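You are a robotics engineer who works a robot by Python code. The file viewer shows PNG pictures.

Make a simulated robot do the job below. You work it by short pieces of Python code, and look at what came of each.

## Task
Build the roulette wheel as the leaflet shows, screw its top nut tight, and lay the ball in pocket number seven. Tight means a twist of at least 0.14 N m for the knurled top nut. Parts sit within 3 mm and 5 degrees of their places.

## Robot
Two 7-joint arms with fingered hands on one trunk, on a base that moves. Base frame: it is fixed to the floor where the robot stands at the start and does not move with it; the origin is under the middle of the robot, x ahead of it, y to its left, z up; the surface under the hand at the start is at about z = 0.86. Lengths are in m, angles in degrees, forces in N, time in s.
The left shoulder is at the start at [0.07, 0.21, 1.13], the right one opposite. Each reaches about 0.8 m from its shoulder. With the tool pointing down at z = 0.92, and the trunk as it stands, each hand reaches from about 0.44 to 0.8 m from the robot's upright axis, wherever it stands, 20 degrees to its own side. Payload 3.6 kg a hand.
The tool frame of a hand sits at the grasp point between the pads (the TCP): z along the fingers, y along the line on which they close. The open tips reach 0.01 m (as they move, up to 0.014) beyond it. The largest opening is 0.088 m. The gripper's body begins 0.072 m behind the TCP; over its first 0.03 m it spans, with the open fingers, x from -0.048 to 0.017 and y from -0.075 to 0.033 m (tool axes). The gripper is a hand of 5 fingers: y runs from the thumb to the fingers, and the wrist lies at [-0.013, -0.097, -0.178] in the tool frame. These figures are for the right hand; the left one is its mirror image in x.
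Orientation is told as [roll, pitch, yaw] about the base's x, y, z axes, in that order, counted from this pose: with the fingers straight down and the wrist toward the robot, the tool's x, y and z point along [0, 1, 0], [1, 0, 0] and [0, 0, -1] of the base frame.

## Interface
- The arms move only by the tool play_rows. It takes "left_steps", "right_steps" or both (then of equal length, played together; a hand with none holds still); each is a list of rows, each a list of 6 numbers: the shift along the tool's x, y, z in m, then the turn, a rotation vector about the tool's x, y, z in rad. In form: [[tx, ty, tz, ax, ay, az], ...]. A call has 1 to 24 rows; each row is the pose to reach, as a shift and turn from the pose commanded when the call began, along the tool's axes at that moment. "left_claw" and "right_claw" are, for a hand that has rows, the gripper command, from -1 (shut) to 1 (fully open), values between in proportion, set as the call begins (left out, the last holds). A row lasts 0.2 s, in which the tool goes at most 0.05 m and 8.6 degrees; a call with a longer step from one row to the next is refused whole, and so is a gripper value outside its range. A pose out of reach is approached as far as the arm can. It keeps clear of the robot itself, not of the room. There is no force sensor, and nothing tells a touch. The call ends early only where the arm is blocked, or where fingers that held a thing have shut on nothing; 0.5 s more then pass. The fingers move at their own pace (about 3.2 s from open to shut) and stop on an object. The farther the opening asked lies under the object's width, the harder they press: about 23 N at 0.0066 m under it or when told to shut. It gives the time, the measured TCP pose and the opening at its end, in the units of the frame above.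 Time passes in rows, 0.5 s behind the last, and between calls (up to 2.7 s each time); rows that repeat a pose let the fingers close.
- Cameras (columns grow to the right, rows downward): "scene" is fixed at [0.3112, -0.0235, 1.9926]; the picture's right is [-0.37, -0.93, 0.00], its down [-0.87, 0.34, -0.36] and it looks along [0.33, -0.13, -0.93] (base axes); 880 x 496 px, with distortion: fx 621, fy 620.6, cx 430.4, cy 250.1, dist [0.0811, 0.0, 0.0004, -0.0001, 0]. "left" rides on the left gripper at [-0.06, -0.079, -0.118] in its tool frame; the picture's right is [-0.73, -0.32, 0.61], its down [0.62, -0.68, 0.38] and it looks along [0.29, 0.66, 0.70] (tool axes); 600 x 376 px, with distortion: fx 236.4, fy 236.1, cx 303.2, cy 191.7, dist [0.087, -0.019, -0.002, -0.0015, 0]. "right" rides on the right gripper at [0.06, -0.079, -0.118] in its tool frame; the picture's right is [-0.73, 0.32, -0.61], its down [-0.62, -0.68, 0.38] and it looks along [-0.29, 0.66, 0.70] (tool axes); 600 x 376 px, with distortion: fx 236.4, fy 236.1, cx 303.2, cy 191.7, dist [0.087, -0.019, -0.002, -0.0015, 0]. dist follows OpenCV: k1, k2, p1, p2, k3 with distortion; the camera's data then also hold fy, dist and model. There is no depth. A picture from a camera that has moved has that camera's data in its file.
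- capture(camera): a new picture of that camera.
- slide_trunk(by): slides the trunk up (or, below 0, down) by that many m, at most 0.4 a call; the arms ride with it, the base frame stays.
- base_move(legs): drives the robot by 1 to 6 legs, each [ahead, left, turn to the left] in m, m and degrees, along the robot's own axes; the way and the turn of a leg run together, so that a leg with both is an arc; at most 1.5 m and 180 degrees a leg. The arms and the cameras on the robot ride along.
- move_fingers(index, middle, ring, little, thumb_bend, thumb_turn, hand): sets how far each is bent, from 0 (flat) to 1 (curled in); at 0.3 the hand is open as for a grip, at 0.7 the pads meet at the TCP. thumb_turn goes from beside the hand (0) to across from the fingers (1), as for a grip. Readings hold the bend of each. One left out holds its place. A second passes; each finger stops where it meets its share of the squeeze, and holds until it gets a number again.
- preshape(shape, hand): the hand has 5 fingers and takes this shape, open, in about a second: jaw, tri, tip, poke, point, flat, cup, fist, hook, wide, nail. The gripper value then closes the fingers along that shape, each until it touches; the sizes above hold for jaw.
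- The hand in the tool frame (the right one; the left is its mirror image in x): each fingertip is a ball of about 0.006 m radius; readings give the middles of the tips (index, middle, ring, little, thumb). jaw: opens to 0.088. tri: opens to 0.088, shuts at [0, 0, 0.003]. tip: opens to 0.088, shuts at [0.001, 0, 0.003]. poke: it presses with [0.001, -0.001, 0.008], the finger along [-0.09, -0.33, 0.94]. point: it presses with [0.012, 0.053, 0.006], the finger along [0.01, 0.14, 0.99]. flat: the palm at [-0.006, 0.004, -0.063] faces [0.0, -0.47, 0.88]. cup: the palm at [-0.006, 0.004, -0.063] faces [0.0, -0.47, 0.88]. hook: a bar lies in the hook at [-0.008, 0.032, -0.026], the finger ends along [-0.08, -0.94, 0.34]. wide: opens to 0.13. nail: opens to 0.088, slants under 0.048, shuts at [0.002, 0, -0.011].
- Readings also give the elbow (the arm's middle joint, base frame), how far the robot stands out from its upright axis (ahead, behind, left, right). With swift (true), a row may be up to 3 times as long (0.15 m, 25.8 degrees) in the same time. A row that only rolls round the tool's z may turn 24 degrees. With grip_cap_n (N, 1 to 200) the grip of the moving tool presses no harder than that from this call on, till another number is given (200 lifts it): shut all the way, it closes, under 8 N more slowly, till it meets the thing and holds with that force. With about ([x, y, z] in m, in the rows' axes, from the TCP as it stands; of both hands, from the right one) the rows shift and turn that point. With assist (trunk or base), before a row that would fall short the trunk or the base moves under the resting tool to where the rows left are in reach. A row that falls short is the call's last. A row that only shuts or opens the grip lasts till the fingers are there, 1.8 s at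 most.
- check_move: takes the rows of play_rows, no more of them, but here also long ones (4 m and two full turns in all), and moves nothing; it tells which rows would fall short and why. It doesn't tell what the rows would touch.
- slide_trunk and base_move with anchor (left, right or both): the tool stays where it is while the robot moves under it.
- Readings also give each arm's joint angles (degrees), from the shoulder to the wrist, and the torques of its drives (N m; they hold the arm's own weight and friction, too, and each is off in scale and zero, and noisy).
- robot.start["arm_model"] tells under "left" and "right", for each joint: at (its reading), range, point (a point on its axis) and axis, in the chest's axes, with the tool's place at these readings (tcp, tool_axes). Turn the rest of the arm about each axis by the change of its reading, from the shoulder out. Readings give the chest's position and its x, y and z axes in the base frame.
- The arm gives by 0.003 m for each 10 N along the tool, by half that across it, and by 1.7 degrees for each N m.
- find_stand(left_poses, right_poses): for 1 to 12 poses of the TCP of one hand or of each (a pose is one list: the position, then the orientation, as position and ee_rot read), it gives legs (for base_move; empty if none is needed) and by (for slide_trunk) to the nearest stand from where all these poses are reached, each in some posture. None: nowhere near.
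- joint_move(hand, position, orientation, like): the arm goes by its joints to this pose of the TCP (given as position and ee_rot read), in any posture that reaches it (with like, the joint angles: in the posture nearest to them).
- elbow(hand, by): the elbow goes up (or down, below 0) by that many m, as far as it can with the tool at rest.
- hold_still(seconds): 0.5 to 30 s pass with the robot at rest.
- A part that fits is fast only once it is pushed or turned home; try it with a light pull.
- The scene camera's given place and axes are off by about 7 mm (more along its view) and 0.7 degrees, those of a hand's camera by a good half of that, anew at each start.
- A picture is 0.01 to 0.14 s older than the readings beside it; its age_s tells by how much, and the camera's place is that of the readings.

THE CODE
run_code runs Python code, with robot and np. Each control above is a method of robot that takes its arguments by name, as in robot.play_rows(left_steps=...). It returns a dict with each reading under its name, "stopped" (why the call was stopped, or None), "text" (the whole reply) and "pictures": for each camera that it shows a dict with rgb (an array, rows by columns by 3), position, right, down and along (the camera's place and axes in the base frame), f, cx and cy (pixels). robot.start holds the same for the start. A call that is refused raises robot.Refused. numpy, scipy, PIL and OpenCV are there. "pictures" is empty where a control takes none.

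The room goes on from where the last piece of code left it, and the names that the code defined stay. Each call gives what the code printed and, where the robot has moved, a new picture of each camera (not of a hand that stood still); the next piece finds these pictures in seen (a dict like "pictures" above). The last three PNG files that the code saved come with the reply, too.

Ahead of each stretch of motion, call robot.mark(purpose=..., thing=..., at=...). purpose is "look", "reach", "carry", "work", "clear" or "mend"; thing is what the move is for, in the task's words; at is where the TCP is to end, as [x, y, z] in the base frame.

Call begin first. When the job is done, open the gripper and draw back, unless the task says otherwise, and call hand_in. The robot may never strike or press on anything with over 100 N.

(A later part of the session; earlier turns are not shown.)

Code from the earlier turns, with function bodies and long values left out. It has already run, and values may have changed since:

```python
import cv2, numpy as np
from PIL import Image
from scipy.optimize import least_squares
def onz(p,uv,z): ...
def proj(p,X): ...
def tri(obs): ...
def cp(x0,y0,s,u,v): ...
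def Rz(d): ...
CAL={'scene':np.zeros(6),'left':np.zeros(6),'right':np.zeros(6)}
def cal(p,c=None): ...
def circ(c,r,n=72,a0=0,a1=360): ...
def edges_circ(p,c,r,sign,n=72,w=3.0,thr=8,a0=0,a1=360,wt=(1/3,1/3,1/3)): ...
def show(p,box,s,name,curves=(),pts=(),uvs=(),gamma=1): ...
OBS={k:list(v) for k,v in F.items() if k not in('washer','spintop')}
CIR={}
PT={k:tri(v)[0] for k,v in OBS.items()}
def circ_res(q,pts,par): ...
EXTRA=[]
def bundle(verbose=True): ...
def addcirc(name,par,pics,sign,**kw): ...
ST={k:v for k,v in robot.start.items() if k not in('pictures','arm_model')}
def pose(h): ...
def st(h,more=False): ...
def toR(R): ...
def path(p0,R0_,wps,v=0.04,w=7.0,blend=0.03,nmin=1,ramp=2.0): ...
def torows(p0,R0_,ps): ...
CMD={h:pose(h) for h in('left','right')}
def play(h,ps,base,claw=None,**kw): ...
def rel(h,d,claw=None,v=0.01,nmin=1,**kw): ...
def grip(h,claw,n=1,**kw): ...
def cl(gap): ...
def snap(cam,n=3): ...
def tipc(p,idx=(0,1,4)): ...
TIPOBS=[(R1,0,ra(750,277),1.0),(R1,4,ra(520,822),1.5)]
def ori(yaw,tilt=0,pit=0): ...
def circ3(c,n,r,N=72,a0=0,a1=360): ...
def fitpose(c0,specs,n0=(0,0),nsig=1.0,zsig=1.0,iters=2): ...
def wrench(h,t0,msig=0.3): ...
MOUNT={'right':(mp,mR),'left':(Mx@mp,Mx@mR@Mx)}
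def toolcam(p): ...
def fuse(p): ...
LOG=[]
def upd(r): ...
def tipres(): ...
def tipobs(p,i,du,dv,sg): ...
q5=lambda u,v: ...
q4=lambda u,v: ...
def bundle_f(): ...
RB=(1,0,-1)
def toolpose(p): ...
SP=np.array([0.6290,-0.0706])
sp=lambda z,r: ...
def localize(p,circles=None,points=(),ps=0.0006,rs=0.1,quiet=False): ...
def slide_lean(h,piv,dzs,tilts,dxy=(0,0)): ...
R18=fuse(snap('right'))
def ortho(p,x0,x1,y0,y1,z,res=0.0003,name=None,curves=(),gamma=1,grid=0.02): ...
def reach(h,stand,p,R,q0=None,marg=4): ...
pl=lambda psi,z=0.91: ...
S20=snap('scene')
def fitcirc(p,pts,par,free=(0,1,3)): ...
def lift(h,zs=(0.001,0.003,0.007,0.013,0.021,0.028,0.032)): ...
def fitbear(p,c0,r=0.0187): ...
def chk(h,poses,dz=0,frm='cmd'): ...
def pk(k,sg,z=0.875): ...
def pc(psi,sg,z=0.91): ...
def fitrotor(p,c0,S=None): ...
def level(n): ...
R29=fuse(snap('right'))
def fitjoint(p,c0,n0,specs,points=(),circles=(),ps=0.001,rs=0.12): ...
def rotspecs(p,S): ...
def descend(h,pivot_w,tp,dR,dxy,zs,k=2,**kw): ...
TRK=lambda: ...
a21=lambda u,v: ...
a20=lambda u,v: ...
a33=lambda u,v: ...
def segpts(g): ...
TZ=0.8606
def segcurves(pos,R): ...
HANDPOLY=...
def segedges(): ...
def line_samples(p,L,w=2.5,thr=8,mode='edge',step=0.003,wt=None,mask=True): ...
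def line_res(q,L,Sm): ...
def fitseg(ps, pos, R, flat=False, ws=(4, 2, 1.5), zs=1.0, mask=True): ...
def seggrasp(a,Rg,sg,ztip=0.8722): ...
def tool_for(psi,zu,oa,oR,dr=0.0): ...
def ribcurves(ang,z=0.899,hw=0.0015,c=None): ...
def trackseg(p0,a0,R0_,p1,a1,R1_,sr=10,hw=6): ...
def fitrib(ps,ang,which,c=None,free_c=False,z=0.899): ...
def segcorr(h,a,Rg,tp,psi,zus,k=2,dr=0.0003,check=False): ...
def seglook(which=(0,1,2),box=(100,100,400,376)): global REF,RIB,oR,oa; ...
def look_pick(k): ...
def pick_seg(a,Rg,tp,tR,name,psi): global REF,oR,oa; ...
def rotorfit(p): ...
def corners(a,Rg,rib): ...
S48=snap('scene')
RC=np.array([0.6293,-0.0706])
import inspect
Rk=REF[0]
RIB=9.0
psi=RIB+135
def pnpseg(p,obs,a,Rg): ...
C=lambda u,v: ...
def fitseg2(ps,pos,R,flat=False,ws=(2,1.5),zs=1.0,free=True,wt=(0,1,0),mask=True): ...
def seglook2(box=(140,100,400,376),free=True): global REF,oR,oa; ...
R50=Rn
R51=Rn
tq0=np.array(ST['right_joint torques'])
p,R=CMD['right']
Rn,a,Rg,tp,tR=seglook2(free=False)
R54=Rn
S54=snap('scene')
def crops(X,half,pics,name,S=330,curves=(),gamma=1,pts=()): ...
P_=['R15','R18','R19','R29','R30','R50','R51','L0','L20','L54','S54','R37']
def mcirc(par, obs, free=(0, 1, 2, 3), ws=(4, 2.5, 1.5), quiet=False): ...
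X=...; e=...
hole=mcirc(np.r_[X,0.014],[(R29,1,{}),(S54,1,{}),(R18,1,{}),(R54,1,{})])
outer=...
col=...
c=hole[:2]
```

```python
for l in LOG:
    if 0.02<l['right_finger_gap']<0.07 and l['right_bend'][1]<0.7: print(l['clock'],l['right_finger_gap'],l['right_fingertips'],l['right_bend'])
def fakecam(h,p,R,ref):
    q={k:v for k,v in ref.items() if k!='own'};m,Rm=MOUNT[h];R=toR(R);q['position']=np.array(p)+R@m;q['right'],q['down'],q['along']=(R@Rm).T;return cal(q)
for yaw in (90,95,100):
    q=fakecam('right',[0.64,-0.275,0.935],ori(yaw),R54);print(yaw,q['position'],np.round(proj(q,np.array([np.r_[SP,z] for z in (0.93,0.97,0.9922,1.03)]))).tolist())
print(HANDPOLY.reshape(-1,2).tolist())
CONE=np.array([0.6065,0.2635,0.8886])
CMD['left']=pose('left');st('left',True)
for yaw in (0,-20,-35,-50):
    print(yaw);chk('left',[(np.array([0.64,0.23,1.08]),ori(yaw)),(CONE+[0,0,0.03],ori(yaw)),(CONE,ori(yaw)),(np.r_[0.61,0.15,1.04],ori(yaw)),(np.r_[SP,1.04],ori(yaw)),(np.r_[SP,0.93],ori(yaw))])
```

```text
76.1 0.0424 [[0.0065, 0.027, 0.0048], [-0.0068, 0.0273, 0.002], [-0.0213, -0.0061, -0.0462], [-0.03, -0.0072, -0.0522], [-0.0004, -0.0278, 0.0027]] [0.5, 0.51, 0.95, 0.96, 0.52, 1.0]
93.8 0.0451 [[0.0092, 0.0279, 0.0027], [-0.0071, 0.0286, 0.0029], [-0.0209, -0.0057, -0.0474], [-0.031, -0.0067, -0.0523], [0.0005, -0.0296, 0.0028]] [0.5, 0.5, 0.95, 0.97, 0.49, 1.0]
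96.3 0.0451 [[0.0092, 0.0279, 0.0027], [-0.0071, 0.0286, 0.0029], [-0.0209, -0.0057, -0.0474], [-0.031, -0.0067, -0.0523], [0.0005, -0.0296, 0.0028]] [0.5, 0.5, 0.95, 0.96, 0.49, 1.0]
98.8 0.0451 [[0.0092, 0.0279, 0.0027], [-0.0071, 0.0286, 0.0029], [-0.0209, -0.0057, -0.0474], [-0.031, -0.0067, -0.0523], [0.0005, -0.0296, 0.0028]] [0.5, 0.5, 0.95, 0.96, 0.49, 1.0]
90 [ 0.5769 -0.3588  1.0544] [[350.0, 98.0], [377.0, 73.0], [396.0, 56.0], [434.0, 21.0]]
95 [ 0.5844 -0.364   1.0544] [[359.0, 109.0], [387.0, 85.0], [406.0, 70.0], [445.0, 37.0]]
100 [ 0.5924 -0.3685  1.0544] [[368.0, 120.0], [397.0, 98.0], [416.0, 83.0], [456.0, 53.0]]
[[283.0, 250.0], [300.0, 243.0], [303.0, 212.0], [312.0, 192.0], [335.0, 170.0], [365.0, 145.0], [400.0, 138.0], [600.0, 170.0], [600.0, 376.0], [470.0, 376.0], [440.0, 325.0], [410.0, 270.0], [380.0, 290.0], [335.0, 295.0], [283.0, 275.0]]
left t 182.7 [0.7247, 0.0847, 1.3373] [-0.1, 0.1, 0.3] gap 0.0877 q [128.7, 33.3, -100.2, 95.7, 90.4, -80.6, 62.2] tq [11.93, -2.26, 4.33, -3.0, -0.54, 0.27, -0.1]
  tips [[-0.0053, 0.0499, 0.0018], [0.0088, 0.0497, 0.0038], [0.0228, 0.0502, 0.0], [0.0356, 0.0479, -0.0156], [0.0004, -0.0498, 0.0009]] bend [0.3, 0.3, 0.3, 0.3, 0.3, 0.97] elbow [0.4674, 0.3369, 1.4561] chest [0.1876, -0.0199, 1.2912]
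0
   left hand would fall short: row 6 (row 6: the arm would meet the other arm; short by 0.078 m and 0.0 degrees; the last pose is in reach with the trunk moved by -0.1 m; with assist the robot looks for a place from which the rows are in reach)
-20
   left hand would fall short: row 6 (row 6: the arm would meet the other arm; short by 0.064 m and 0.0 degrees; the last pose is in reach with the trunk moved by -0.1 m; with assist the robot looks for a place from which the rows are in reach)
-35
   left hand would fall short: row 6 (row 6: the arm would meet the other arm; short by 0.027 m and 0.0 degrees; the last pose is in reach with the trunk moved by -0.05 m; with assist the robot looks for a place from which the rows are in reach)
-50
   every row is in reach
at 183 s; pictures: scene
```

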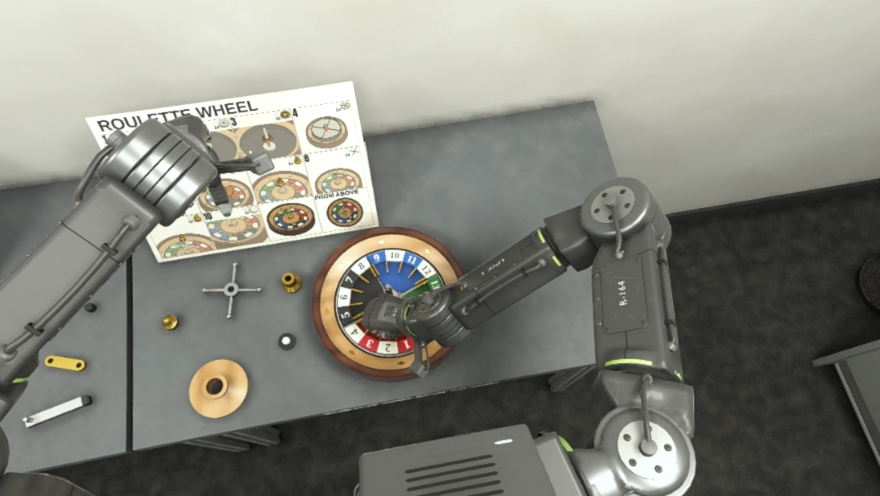

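```python
def go2(W,claw={},v=0.04,w=7.0,blend=0.03,check=False,**kw):
    n=max(len(path(*CMD[h],W[h],v,w,blend)) for h in W);P={h:path(*CMD[h],W[h],v,w,blend,nmin=n) for h in W}
    if check:
        k=max(1,int(np.ceil(n/24)));print(n,robot.check_move(**{h+'_steps':torows(*CMD[h],P[h][::-1][::k][::-1]) for h in W})['text'].split('\n')[0]);return
    for i in range(0,n,24):
        a={h+'_steps':torows(*CMD[h],P[h][i:i+24]) for h in W}
        if i==0: a.update({h+'_claw':float(c) for h,c in claw.items()})
        r=upd(robot.play_rows(**a,**kw))
        for h in W: CMD[h]=P[h][i:i+24][-1]
        if r['stopped']:
            for h in W: CMD[h]=pose(h)
            print(r['text'][:600]);break
    for h in W: st(h)
    return r
fl=lambda v:[round(float(x),4) for x in v]
p,R=CMD['right'];out=Rz(psi)@[1,0,0]
RPARK=(np.array([0.64,-0.275,0.935]),ori(95))
RL=ori(-20);tc_=CONE+RL@[-0.0005,0.003,0]
W={'right':[(p+[0,0,0.02],R),(p+[0,0,0.06]+0.005*out,R),(p+[0,0,0.11]+0.005*out,ori(52)),(np.array([0.60,-0.17,1.02]),ori(75)),RPARK],
   'left':[(np.array([0.625,0.25,1.05]),RL),(tc_+[0,0,0.026],RL)]}
go2(W,v=0.035,blend=0.025,check=True)
robot.mark(purpose="clear", thing="red segment", at=fl(RPARK[0]))
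grip('right',cl(0.013))
robot.mark(purpose="reach", thing="wooden cone", at=fl(tc_))
upd(robot.preshape(shape='tri',hand='left'))
go2(W,claw={'left':cl(0.056)},v=0.035,blend=0.025)
L55=fuse(snap('left'));R55=fuse(snap('right'));S55=snap('scene');st('left',True)
for d in (135,45,-45,-135): fitseg2([S55],np.r_[RC,0.8953],Rz(RIB+d),flat=True,zs=1e-5,ws=(1.5,1.2),free=False,wt=(0.5,0.5,-0.5))
show(S55,(310,230,470,380),6,'c.png',sum([segcurves(np.r_[RC,0.8953],Rz(RIB+d))[:1] for d in (135,45,-45,-135)],[]))
```

```text
16 every row is in reach
right t 184.0 [0.5777, -0.0329, 0.9099] [3.3, -3.2, 46.6] gap 0.0138 q [79.2, 34.5, -121.4, 119.4, 17.6, -40.7, 77.2] tq [11.45, -0.06, 4.2, 1.76, -0.1, 0.13, 0.01]
  tips [[0.0021, 0.0091, 0.0031], [-0.0078, -0.0016, -0.0488], [-0.0215, -0.0024, -0.0547], [-0.0309, -0.0049, -0.0602], [0.0005, -0.0123, 0.0014]] bend [0.68, 1.0, 1.0, 1.0, 0.62, 1.0] elbow [0.5154, -0.3812, 1.2262] chest [0.1874, -0.0198, 1.2912]
right t 189.2 [0.6413, -0.2741, 0.9346] [0.1, -0.5, 94.9] gap 0.016 q [83.7, 59.5, -114.4, 89.5, 131.0, -50.6, -89.1] tq [11.53, 1.0, 5.31, -0.05, 0.33, 0.03, 0.09]
left t 189.2 [0.6081, 0.264, 0.9115] [0.1, 0.0, -20.1] gap 0.0558 q [81.3, 74.5, -121.7, 118.9, 26.2, -30.4, 61.9] tq [7.63, 1.04, 4.17, 1.82, -0.4, 0.22, -0.05]
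left t 189.2 [0.6081, 0.264, 0.9115] [0.1, 0.0, -20.1] gap 0.0558 q [81.3, 74.5, -121.7, 118.9, 26.2, -30.4, 61.9] tq [7.63, 1.04, 4.17, 1.82, -0.4, 0.22, -0.05]
  tips [[-0.0067, 0.0344, 0.003], [0.0075, 0.0338, 0.0028], [0.0212, -0.0062, -0.0458], [0.0318, -0.0065, -0.0522], [-0.0003, -0.0347, 0.0027]] bend [0.45, 0.45, 0.95, 0.96, 0.44, 0.99] elbow [0.3524, 0.4811, 1.2567] chest [0.1869, -0.0193, 1.2881]
apex2 [ 0.6288 -0.0703  0.8953] pin [ 0.5765 -0.0334  0.9063] rpy [ -0.    -0.   144.79] n [62] [40] med 0.14
apex2 [ 0.6295 -0.0704  0.8953] pin [ 0.6685 -0.0197  0.9063] rpy [-0.   -0.   52.44] n [59] [40] med 0.14
apex2 [ 0.6312 -0.0725  0.8953] pin [ 0.6831 -0.1099  0.9063] rpy [  0.    -0.   -35.79] n [59] [40] med 0.13
apex2 [ 0.6296 -0.0709  0.8953] pin [ 0.5921 -0.1229  0.9063] rpy [  -0.     -0.   -125.77] n [70] [40] med 0.09
at 189 s; pictures: scene, right, left, c.png
```

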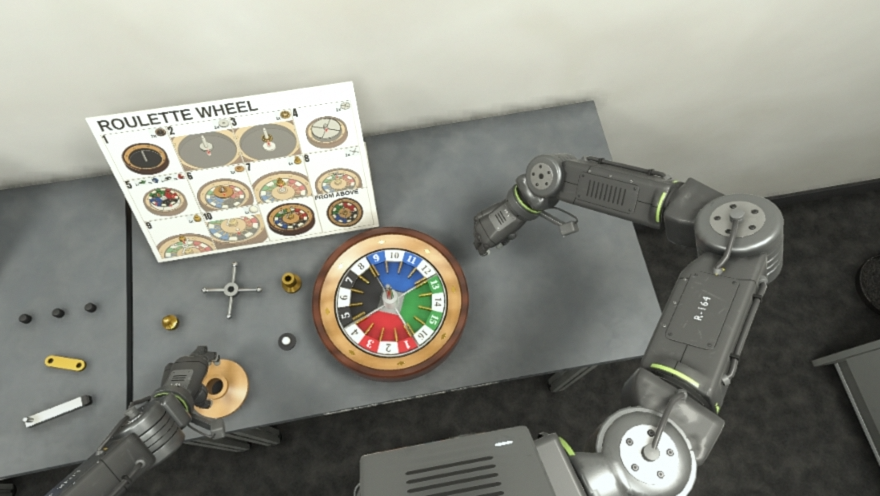

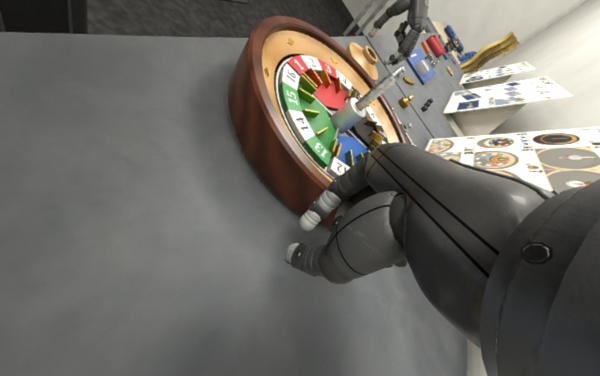

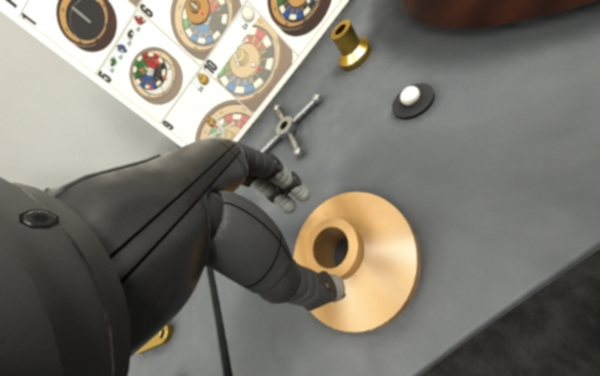

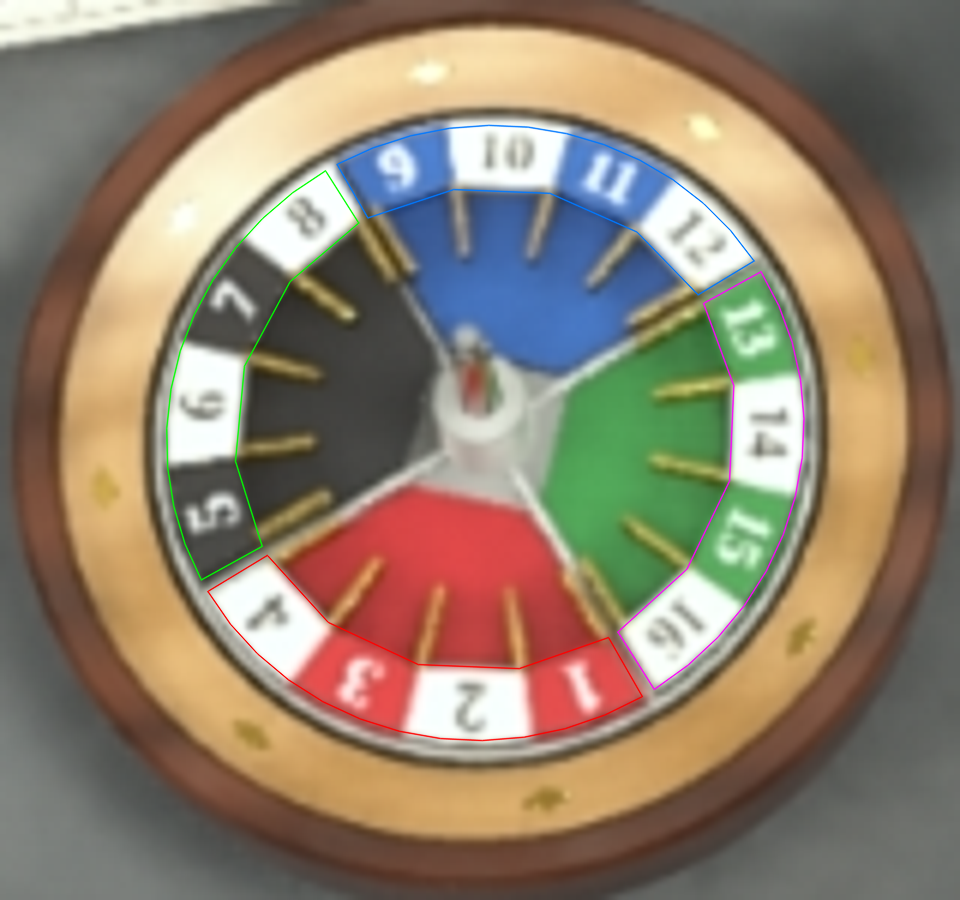

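```python
ab0=np.array([0.6301,-0.0706,0.8953]);Rb0=Rz(-36.7)
localize(R55,TRK(),ps=0.001)
for ps_ in ([Rk],[R50],[R51],[Rk,R50,R51],[Rk,R50,R51,S55]):
    a1,R1_=fitseg2(ps_,ab0,Rb0,ws=(3,2,1.5),free=False,wt=(0.5,0.5,-0.5));corners(a1,R1_,RIB)
show(R55,(270,40,400,190),8,'a.png',segcurves(ab0,Rb0)[:1]+segcurves(np.r_[RC,0.8953],Rz(RIB-135))[:1]+segcurves(np.r_[RC,0.8953],Rz(RIB+135))[:1])
show(R51,(330,260,450,376),8,'b.png',segcurves(ab0,Rb0))
show(S55,(350,235,450,310),10,'c.png',segcurves(ab0,Rb0))
```

```text
own [ 2.7   2.33 -1.  ] [-0.33  0.9  -0.03] sd [0.64 0.78 1.27] n [73] med 0.15
apex2 [ 0.6295 -0.0718  0.8968] pin [ 0.6815 -0.1094  0.907 ] rpy [ -0.7    0.7  -35.97] n [50] [35] med 0.33
c0 [27.7 -3.2  1.3] 27.9 | c4 [  2.  -28.9   1.8] 29.0 | o0 [95.5 -3.2  0.1] 95.5 | o1 [ 88.4 -37.4   0.3] 96.0 | o2 [ 67.6 -68.7   0.6] 96.4 | o3 [ 36.3 -89.5   1.2] 96.6 | o4 [  2.1 -96.7   1.8] 96.7 | 
apex2 [ 0.6322 -0.0715  0.8954] pin [ 0.6835 -0.1101  0.9052] rpy [ -0.1    1.04 -36.97] n [37] [22] med 0.09
c0 [30.3 -3.8 -0. ] 30.6 | c4 [  4.2 -29.    0. ] 29.3 | o0 [98.1 -4.9 -1. ] 98.2 | o1 [ 90.4 -39.1  -1.3] 98.5 | o2 [ 69.  -70.   -1.4] 98.3 | o3 [ 37.4 -90.2  -1.2] 97.7 | o4 [  3.1 -96.8  -0.8] 96.9 | 
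apex2 [ 0.6339 -0.0699  0.8938] pin [ 0.6844 -0.1093  0.9045] rpy [ -0.25   0.33 -38.  ] n [19] [25] med 0.08
c0 [32.2 -3.  -1.4] 32.4 | c4 [  5.6 -27.8  -1.2] 28.3 | o0 [100.   -5.4  -1.9] 100.1 | o1 [ 91.6 -39.4  -1.8] 99.7 | o2 [ 69.7 -69.9  -1.7] 98.7 | o3 [ 37.8 -89.6  -1.5] 97.2 | o4 [  3.3 -95.5  -1.3] 95.6 | 
apex2 [ 0.6296 -0.0713  0.8973] pin [ 0.6814 -0.1093  0.9066] rpy [ -0.     1.53 -36.26] n [43, 35, 19] [36, 22, 23] med 0.2
c0 [27.8 -2.9  1.8] 28.0 | c4 [  2.  -28.5   1.8] 28.5 | o0 [95.6 -3.2  0.5] 95.6 | o1 [ 88.3 -37.4  -0. ] 95.9 | o2 [ 67.3 -68.6  -0.2] 96.1 | o3 [ 36.  -89.2  -0. ] 96.2 | o4 [  1.7 -96.2   0.5] 96.2 | 
apex2 [ 0.6295 -0.0717  0.8973] pin [ 0.6815 -0.1095  0.9065] rpy [  0.     1.55 -35.92] n [46, 36, 19, 55] [32, 22, 23, 40] med 0.26
c0 [27.7 -3.1  1.7] 27.8 | c4 [  2.  -28.8   1.7] 28.9 | o0 [95.4 -3.   0.4] 95.5 | o1 [ 88.3 -37.3  -0.1] 95.9 | o2 [ 67.6 -68.6  -0.3] 96.3 | o3 [ 36.4 -89.4  -0.1] 96.5 | o4 [  2.1 -96.6   0.4] 96.6 |
at 189 s; pictures: a.png, b.png, c.png
```

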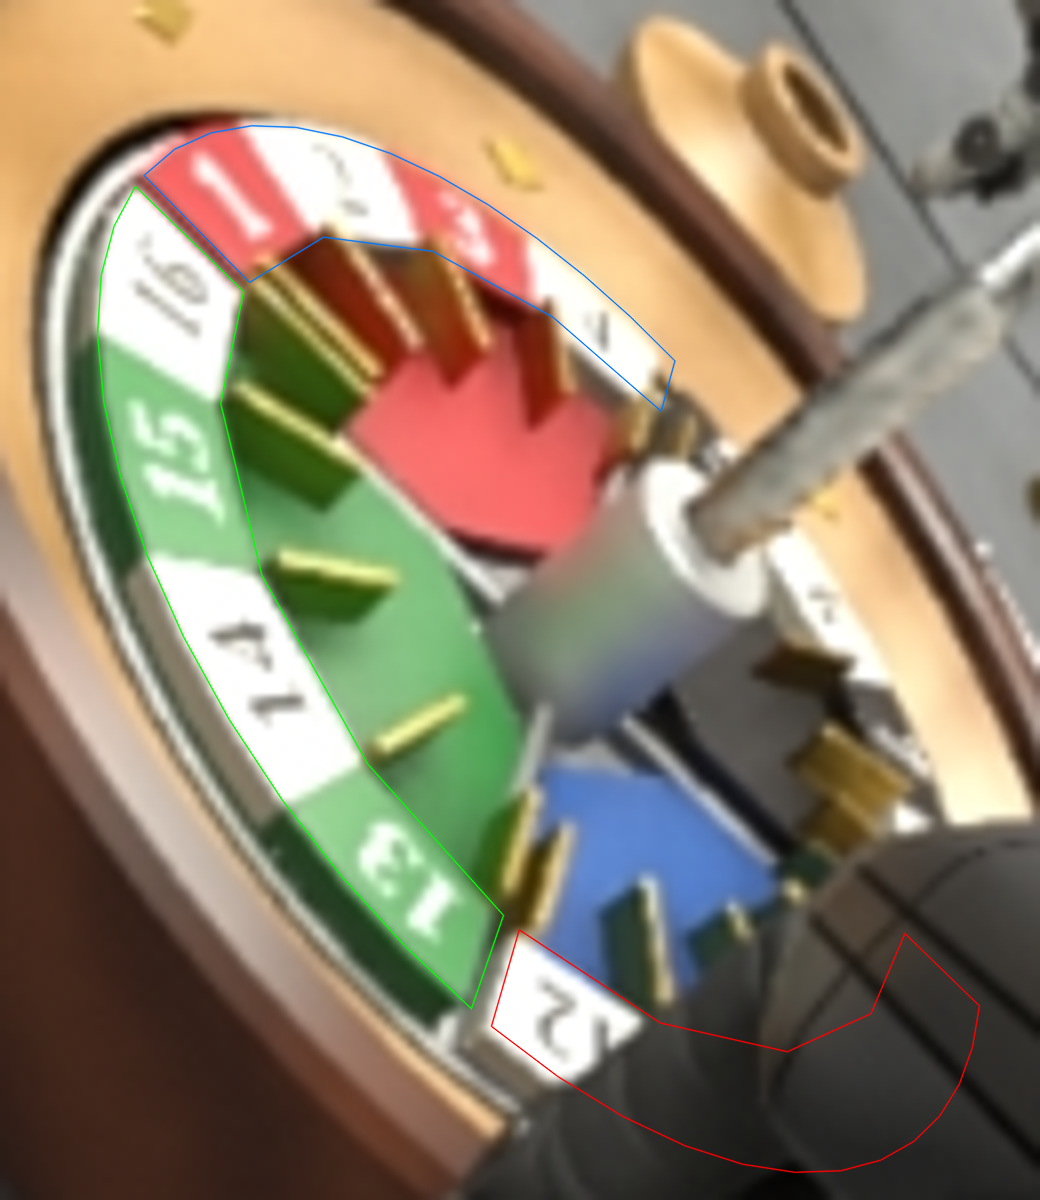

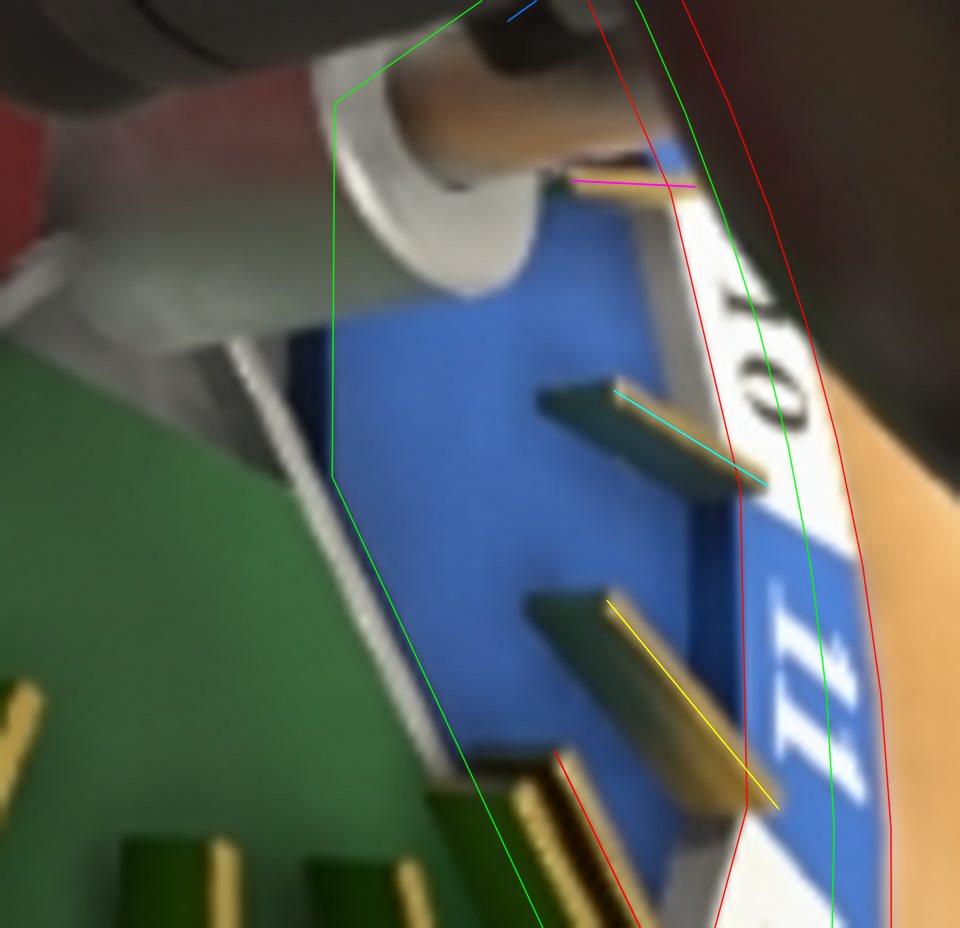

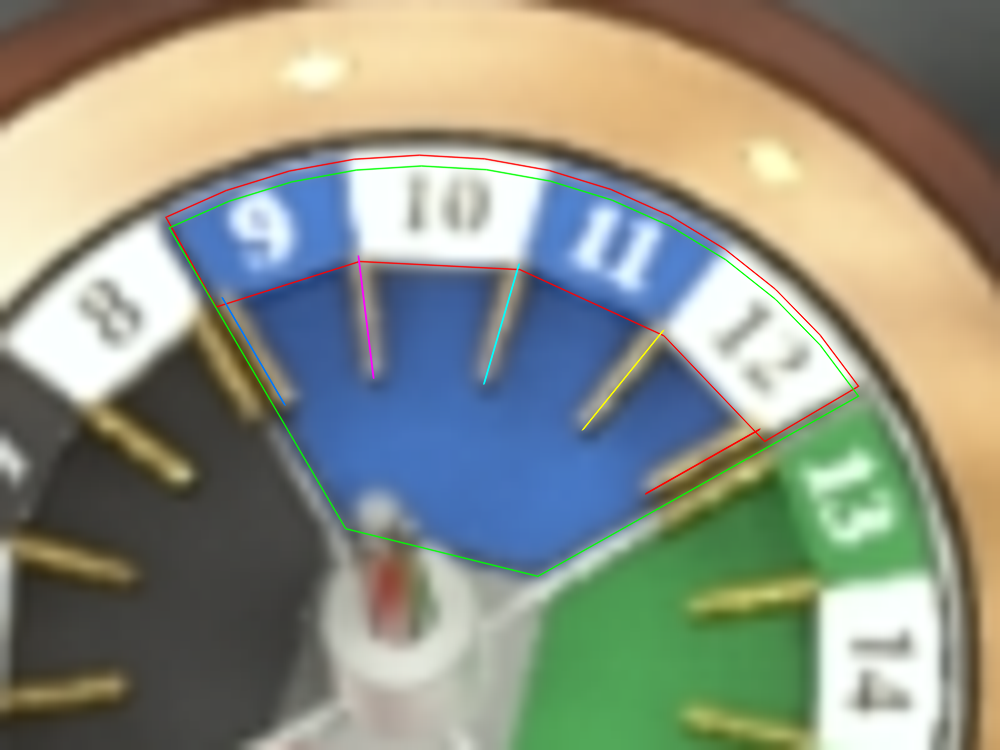

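```python
par=CIR['track_in']['par'];print(par)
for S in (S20,S48,S55): mcirc(par,[(S,1,dict(n=120,thr=12,wt=RB))],free=(0,1,3),ws=(2,))
print(list(OBS),list(CIR))
print({k:np.round(v,4) for k,v in PT.items()})
show(L55,(250,160,430,340),6,'a.png',tipc(L55)+[circ(hole[:3],hole[3]),circ(col[:3],col[3]),circ(outer[:3],outer[3])])
show(L55,(250,10,450,170),6,'b.png',pts=[PT[k] for k in PT])
```

```text
[ 0.6291 -0.0706  0.9019  0.1027]
[ 0.6291 -0.0706  0.9019  0.1025] [(112, 0.07)]
[ 0.629  -0.0705  0.9019  0.1024] [(108, 0.07)]
[ 0.6287 -0.0705  0.9019  0.1024] [(111, 0.11)]
['bearing', 'hubtop', 'turtop', 'cross', 'ball', 'd1', 'd2', 'd3', 'd4', 'd5', 'd6', 'd7', 'd8', 'leafBL', 'g14a', 'g14b', 'g16b', 'b8a', 'gin', 'spintop'] ['track_in', 'washer', 'rotor_rim', 'washer_hole', 'hub_hole']
{'bearing': array([ 0.8722, -0.3271,  0.8688]), 'hubtop': array([ 0.8065, -0.4637,  0.9024]), 'turtop': array([0.7438, 0.089 , 0.8951]), 'cross': array([0.7732, 0.195 , 0.8708]), 'ball': array([0.6423, 0.1305, 0.8684]), 'cr1': array([0.8215, 0.1764, 0.8636]), 'cr2': array([0.7543, 0.1462, 0.8688]), 'cr3': array([0.7266, 0.2123, 0.8667]), 'cr4': array([0.7916, 0.2408, 0.8663]), 'd1': array([0.6529, 0.0413, 0.9072]), 'd2': array([ 0.7251, -0.0084,  0.9076]), 'd3': array([ 0.7415, -0.0942,  0.9074]), 'd4': array([ 0.6918, -0.1667,  0.9075]), 'd5': array([ 0.6058, -0.1829,  0.9076]), 'd6': array([ 0.5337, -0.1335,  0.9063]), 'd7': array([ 0.5168, -0.0464,  0.9099]), 'd8': array([0.5678, 0.0259, 0.9029]), 'leafTL': array([1.0254, 0.2744, 1.1231]), 'leafBL': array([0.879 , 0.3068, 0.863 ]), 'g14a': array([ 0.6697, -0.2856,  0.8722]), 'g14b': array([ 0.6659, -0.323 ,  0.8711]), 'g16a': array([ 0.6502, -0.356 ,  0.8703]), 'g16b': array([ 0.6213, -0.3791,  0.8715]), 'b6a': array([ 0.6404, -0.4333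,  0.8724]), 'b6b': array([ 0.6462, -0.4751,  0.8619]), 'b8a': array([ 0.6286, -0.5058,  0.8725]), 'gin': array([ 0.6012, -0.2838,  0.8651]), 'spintop': array([ 0.6289, -0.0705,  0.9913])}
at 189 s; pictures: a.png, b.png
```

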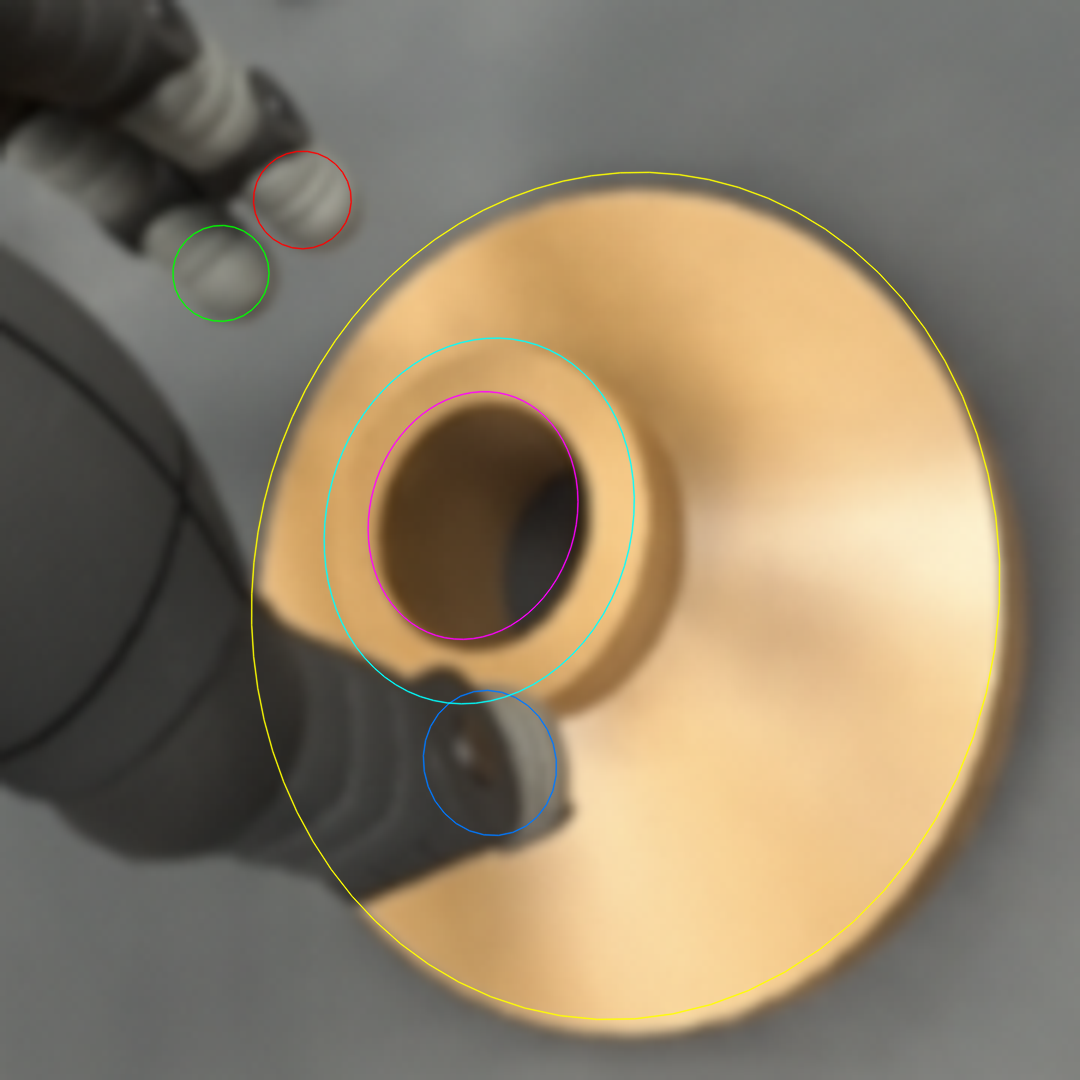

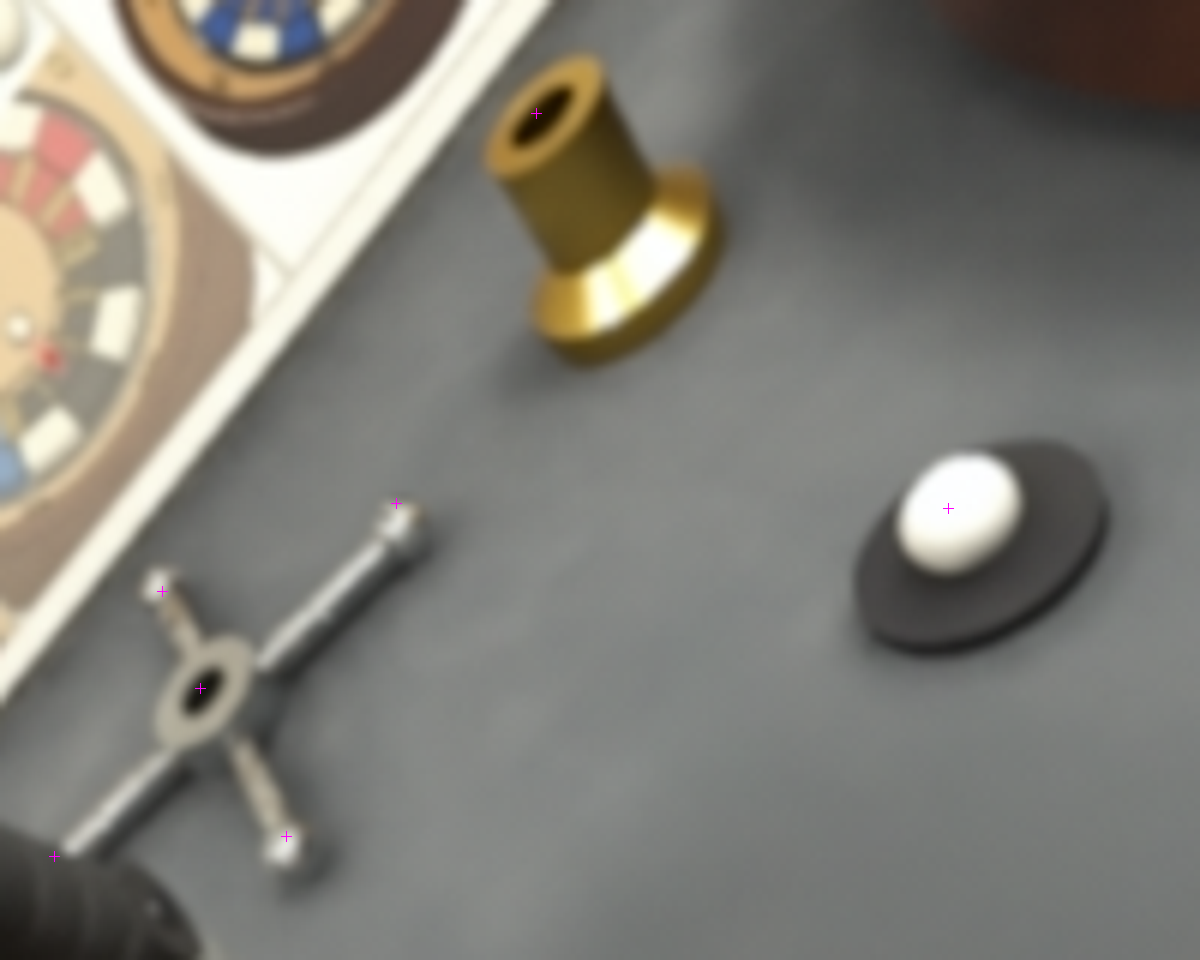

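```python
A=lambda u,v:cp(250,160,6,u,v);B=lambda u,v:cp(250,10,6,u,v)
TIPOBS+= [(L55,0,A(308,202),1.0),(L55,1,A(229,276),1.0),(L55,4,A(500,772),1.5)]
OBS['turtop'].append((L55,B(543,116)));OBS['cross'].append((L55,B(203,690)));OBS['ball'].append((L55,B(959,513)))
dsh=onz(cal(L55),A(486,527),hole[2])-hole[:3];print(dsh)
addcirc('cone_hole',hole,[R29,R18,S54],1,w=2)
CIR['cone_hole']['obs'].append((L55,edges_circ(L55,hole[:3]+dsh,hole[3],1,w=2)))
addcirc('cone_out',outer,[S54],-1,w=1.5,wt=RB,a0=-20,a1=150)
addcirc('cone_out',outer,[R29],-1,w=1.5)
CIR['cone_out']['obs'].append((L55,edges_circ(L55,outer[:3]+dsh*1.2,outer[3],-1,w=2,a0=150,a1=420)))
EXTRA.append(lambda:(CIR['cone_out']['par'][:2]-CIR['cone_hole']['par'][:2])/0.0001)
import time;t_=time.time();CALb={k:v.copy() for k,v in CAL.items()}
bundle();print(time.time()-t_)
hole=CIR['cone_hole']['par'];outer=CIR['cone_out']['par']
show(L55,(250,160,430,340),6,'a.png',tipc(L55)+[circ(hole[:3],hole[3]),circ(hole[:3],0.021),circ(outer[:3],outer[3]),circ(hole[:3]-[0,0,0.008],0.021),circ(np.r_[hole[:2],TZ],outer[3])])
tp,tR=toolpose(L55);print(tp,CMD['left'][0],tR.T@(hole[:3]-tp))
```

```text
[-0.0033 -0.0001  0.    ]
bearing [ 0.8723 -0.3264  0.8686] [0.1 0.3 0.1 0.  0.1]
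hubtop [ 0.8068 -0.4632  0.9023] [0.1 0.2 0. ]
turtop [0.7431 0.0895 0.8951] [0.2 0.1 0.1 0.2 0. ]
cross [0.7721 0.1954 0.8713] [0.2 0.2 0.1 0.1]
ball [0.6415 0.1308 0.8686] [0.1 0.1 0.  0.1]
d1 [0.6524 0.0418 0.9071] [0.3 0.4 0.2 0.4 0.4]
d2 [ 0.7246 -0.0079  0.9075] [0.3 0.2 0.4 0.1 0.5]
d3 [ 0.7411 -0.0937  0.9073] [0.3 0.4 0.2 0.4]
d4 [ 0.6915 -0.1663  0.9074] [0.2 0.2 0.4 0.2 0.4]
d5 [ 0.6056 -0.1827  0.9075] [0.4 0.3]
d6 [ 0.5334 -0.1333  0.9062] [0.2 0.1]
d7 [ 0.5164 -0.0463  0.9099] [0.1 0.1]
d8 [0.5672 0.0262 0.9033] [0.1 0. ]
leafBL [0.878  0.3077 0.8627] [0.1 0.2 0.2]
g14a [ 0.6697 -0.2853  0.8721] [0.1 0.  0.3 0.3]
g14b [ 0.666  -0.3227  0.871 ] [0. 0.]
g16b [ 0.6214 -0.3789  0.8714] [0. 0.]
b8a [ 0.629  -0.5057  0.8722] [0.1 0.1]
gin [ 0.6011 -0.2836  0.865 ] [0.2 0.1 0.1]
spintop [ 0.6287 -0.0701  0.9913] [0.6 0.4 0.7]
track_in [ 0.6288 -0.0703  0.9018  0.1027] [(72, 0.09), (61, 0.11), (61, 0.14), (26, 0.13), (49, 0.1), (26, 0.25), (37, 0.17)]
washer [ 0.4898 -0.3289  0.8686  0.023 ] [(36, 0.11), (36, 0.11), (36, 0.09), (29, 0.11)]
rotor_rim [ 0.8069 -0.4629  0.8718  0.1002] [(72, 0.12), (20, 0.12), (18, 0.3)]
washer_hole [ 0.4898 -0.3289  0.8686  0.0061] [(24, 0.05), (18, 0.09), (16, 0.18), (16, 0.11), (24, 0.12)]
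hub_hole [ 0.8069 -0.4633  0.9024  0.0059] [(13, 0.19), (16, 0.12), (16, 0.12), (16, 0.18)]
cone_hole [0.6056 0.264  0.8895 0.0142] [(72, 0.1), (53, 0.08), (72, 0.08), (60, 0.06)]
cone_out [0.6056 0.264  0.8686 0.05  ] [(72, 0.09), (51, 0.11), (30, 0.44)]
scene [ 0.8824 -1.1782  7.4962] [-0.2872 -0.1014  0.4706] sd [2.4 2.4 1.1]
left [-0.36    0.3224  0.451 ] [-0.1364  0.1611  0.0812] sd [0.5 0.6 0.9]
right [-3.3618  0.5506 -4.5235] [ 0.4205 -0.0873 -0.2855] sd [0.3 0.3 0.7]
10.050397634506226
[0.6091 0.2637 0.9114] [0.6091 0.262  0.9146] [-0.0009 -0.0034  0.0219]
at 189 s; pictures: a.png
```

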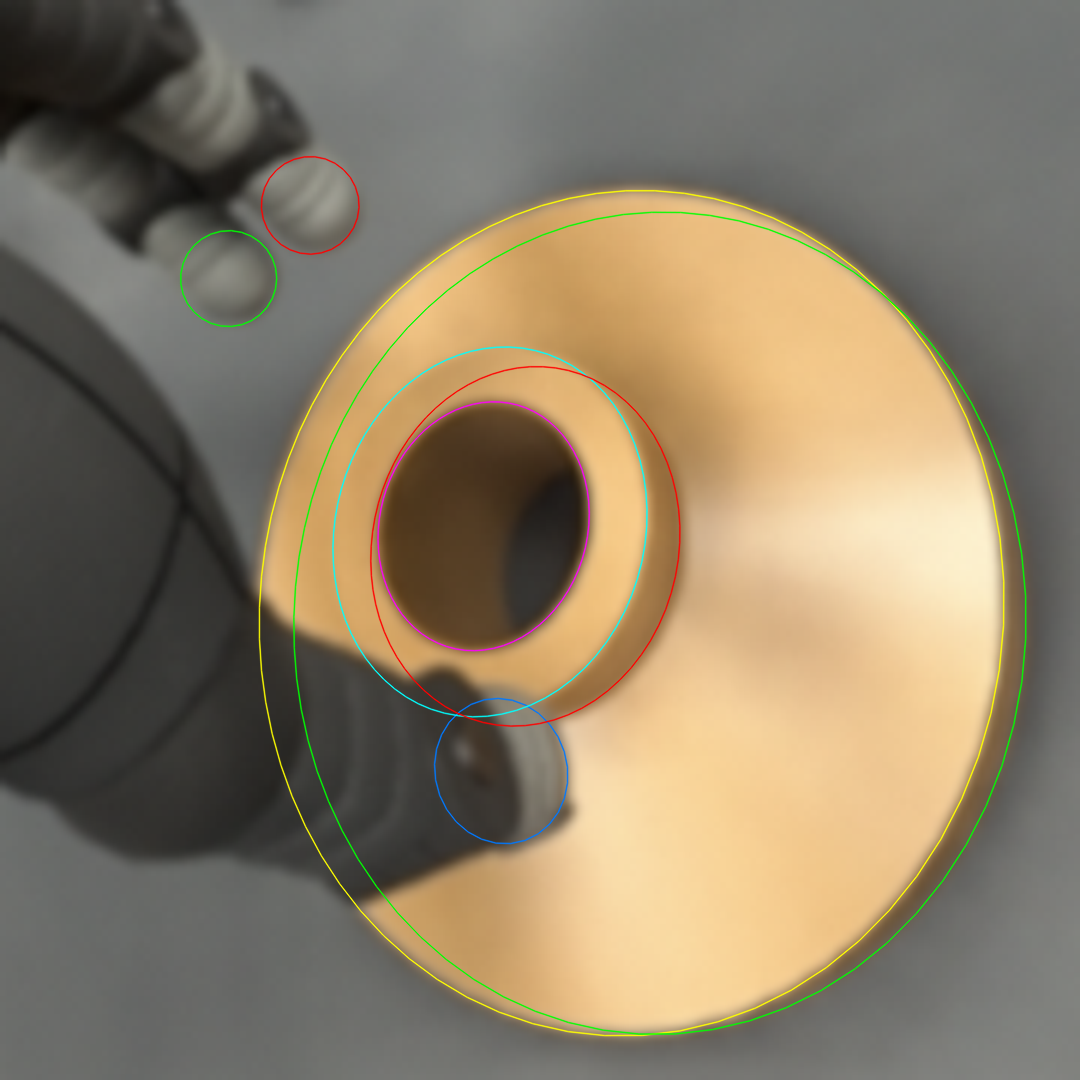

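```python
SP=np.array([0.6287,-0.0703]);RC=np.array([0.6289,-0.0703]);CONE=np.r_[hole[:2],0.8893]
L56=fuse(snap('left'));st('left',True);print(L56['tool'][0])
def conespecs(p,a=(150,420)): return [dict(p=p,r=0.0142,sign=1,kw=dict(N=48,w=3)),dict(p=p,r=0.05,dz=-0.0209,sign=-1,kw=dict(N=60,w=3,a0=a[0],a1=a[1],thr=12))]
c,n,E=fitpose(CONE,conespecs(L56),nsig=0.002)
tp,tR=L56['tool'];print(tR.T@(c-tp))
```

```text
left t 189.2 [0.6081, 0.264, 0.9115] [0.1, 0.0, -20.1] gap 0.0558 q [81.3, 74.5, -121.7, 118.9, 26.2, -30.4, 61.9] tq [7.63, 1.04, 4.17, 1.82, -0.4, 0.22, -0.05]
  tips [[-0.0067, 0.0344, 0.003], [0.0075, 0.0338, 0.0028], [0.0212, -0.0062, -0.0458], [0.0318, -0.0065, -0.0522], [-0.0003, -0.0347, 0.0027]] bend [0.45, 0.45, 0.95, 0.96, 0.44, 0.99] elbow [0.3524, 0.4811, 1.2567] chest [0.1869, -0.0193, 1.2881]
[0.609  0.2637 0.9113]
c [0.6055 0.2641 0.8892] tilt [-0.1092 -0.0187] sd [0.05 0.03 0.1 ] [0.1 0.1] n [48, 56] rms 0.09
[-0.0009 -0.0034  0.0221]
at 189 s; pictures: none, as the robot has not moved
```

```python
CMD['left']=(tp,tR)
tq0=np.array(ST['left_joint torques'])
d=tR.T@(c-tp)-[0.0002,-0.003,-0.0007]
rel('left',tR@d,v=0.008);wrench('left',tq0,0.05)
L57=fuse(snap('left'));c,n,E=fitpose(c,conespecs(L57),nsig=0.002)
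tp,tR=L57['tool'];print(tp,CMD['left'][0],tR.T@(c-tp))
show(L57,(230,150,430,340),5,'a.png',tipc(L57)+[circ(c,0.0142),circ(c,0.021)])
```

```text
left t 190.4 [0.6091, 0.2642, 0.8906] [0.1, 0.0, -20.1] gap 0.0558 q [76.6, 72.5, -120.2, 116.2, 21.0, -29.1, 66.2] tq [7.49, 1.81, 3.95, 2.05, -0.37, 0.21, -0.06]
F [ 2.  -0.9 -2. ] M [0.016 0.016 0.017] res [ 0.3 -0.9  0.3  0.3  0.7 -0.7 -0.2]
c [0.6067 0.2637 0.8889] tilt [-0.0331  0.0313] sd [0.05 0.03 0.09] [0.1 0.1] n [48, 48] rms 0.21
[0.6098 0.2628 0.8905] [0.6083 0.2629 0.8885] [-0.0002 -0.0033  0.0016]
at 190 s; pictures: scene, left, a.png
```

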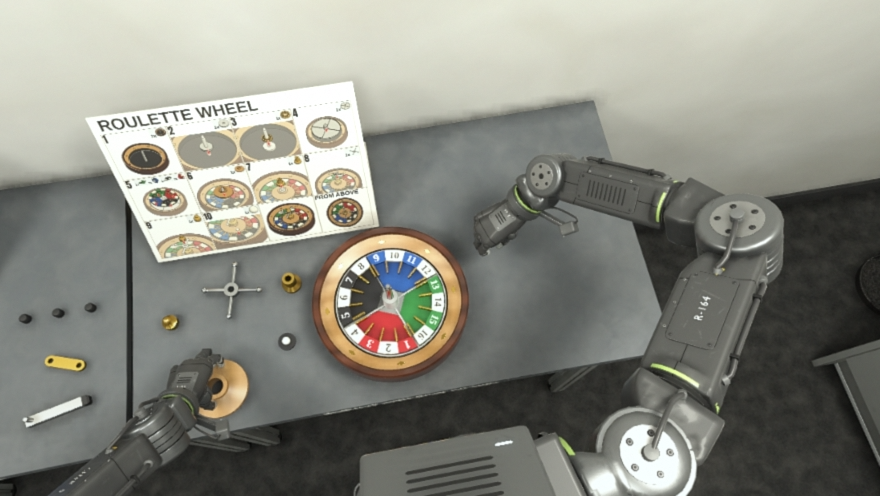

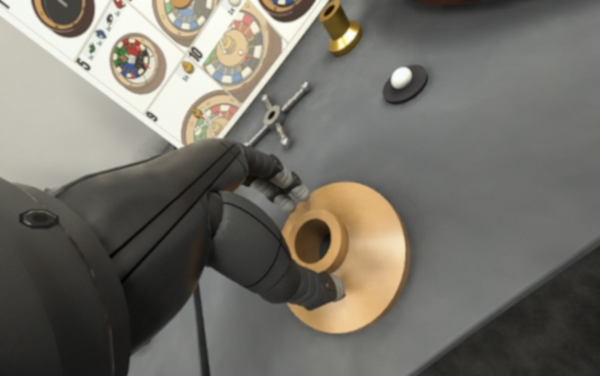

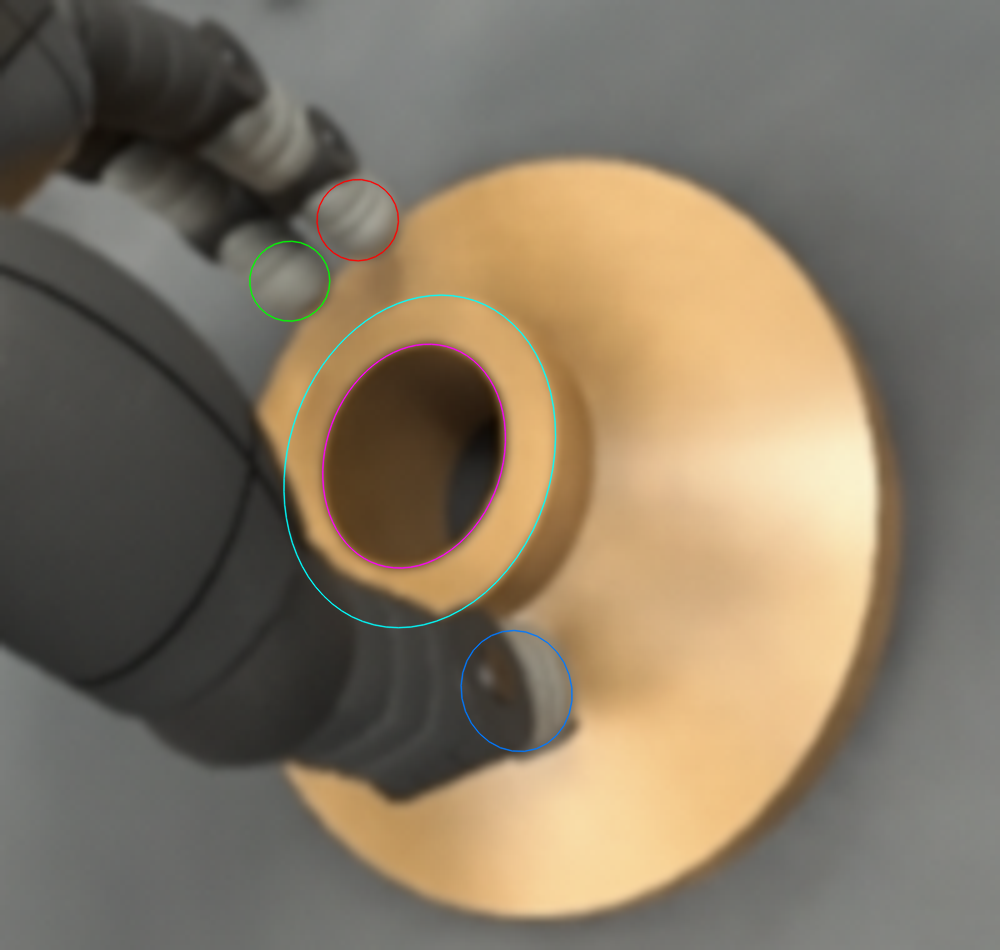

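```python
rel('left',[0,0,-0.0022],v=0.008)
L58=fuse(snap('left'));c,n,E=fitpose(c,conespecs(L58,(150,400)),nsig=0.002);tp,tR=L58['tool'];d=tR.T@(c-tp);print(d)
if -0.002<d[2]<0.0005:
    grip('left',-1,grip_cap_n=12)
    L59=fuse(snap('left'));c,n,E=fitpose(c,conespecs(L59,(150,400)),iters=3);tp,tR=L59['tool'];oc=tR.T@(c-tp);print(oc)
    robot.mark(purpose="carry", thing="wooden cone", at=fl(np.r_[SP,0.929]))
    lift('left',(0.001,0.003,0.007,0.013,0.021,0.028))
    L60=fuse(snap('left'));tp,tR=L60['tool'];c,n,E=fitpose(tp+tR@oc,conespecs(L60,(150,400)),iters=3);oc=tR.T@(c-tp);on=tR.T@n;print(oc,on)
    show(L60,(230,150,430,340),5,'a.png',tipc(L60)+[circ3(c,n,0.0142),circ3(c,n,0.021),circ3(c-0.0209*n,n,0.05)])
```

```text
left t 191.0 [0.6096, 0.2629, 0.8893] [0.1, 0.0, -20.1] gap 0.0558 q [76.2, 72.2, -119.9, 115.9, 20.5, -29.0, 66.7] tq [7.64, 1.57, 3.85, 1.38, -0.39, 0.29, -0.04]
c [0.6066 0.2634 0.8883] tilt [-0.0171  0.0161] sd [0.05 0.03 0.08] [0.1 0.1] n [48, 49] rms 0.24
[ 0.0003 -0.004   0.0001]
left t 192.8 [0.6095, 0.2631, 0.8889] [0.1, -0.1, -20.1] gap 0.0342 q [76.1, 72.2, -119.9, 115.8, 20.4, -29.0, 66.7] tq [7.86, 1.68, 3.79, 1.62, -0.36, 0.22, -0.06]
  tips [[-0.0069, 0.0236, 0.0041], [0.0073, 0.0221, 0.0033], [0.0214, -0.006, -0.0509], [0.0297, -0.0062, -0.0562], [0.0001, -0.0252, 0.0032]] bend [0.55, 0.55, 0.99, 1.0, 0.55, 1.0] elbow [0.363, 0.4751, 1.2484] chest [0.187, -0.0193, 1.2881]
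c [0.6098 0.2622 0.8884] tilt [-0.0755  0.0409] sd [0.05 0.04 0.09] [0.1 0.1] n [48, 52] rms 0.39
[-0.     -0.0005 -0.0004]
left t 194.5 [0.6103, 0.2624, 0.9168] [0.1, -0.1, -20.1] gap 0.0342 q [81.2, 75.1, -120.6, 119.8, 27.7, -31.1, 60.4] tq [8.41, 1.07, 4.08, 1.75, -0.3, 0.31, -0.1]
  tips [[-0.0084, 0.0216, 0.0033], [0.0073, 0.0221, 0.0033], [0.0205, -0.0039, -0.0547], [0.0303, -0.0045, -0.0592], [-0.0004, -0.0256, 0.0022]] bend [0.55, 0.56, 1.0, 1.0, 0.55, 1.0] elbow [0.3481, 0.4826, 1.2596] chest [0.1868, -0.0192, 1.2881]
c [0.6094 0.2613 0.9171] tilt [-0.173 -0.594] sd [0.05 0.04 0.1 ] [0.1 0.1] n [48, 50] rms 0.32
[-0.0005 -0.0004 -0.0006] [-0.01    0.0025 -0.9999]
at 194 s; pictures: scene, left, a.png
```

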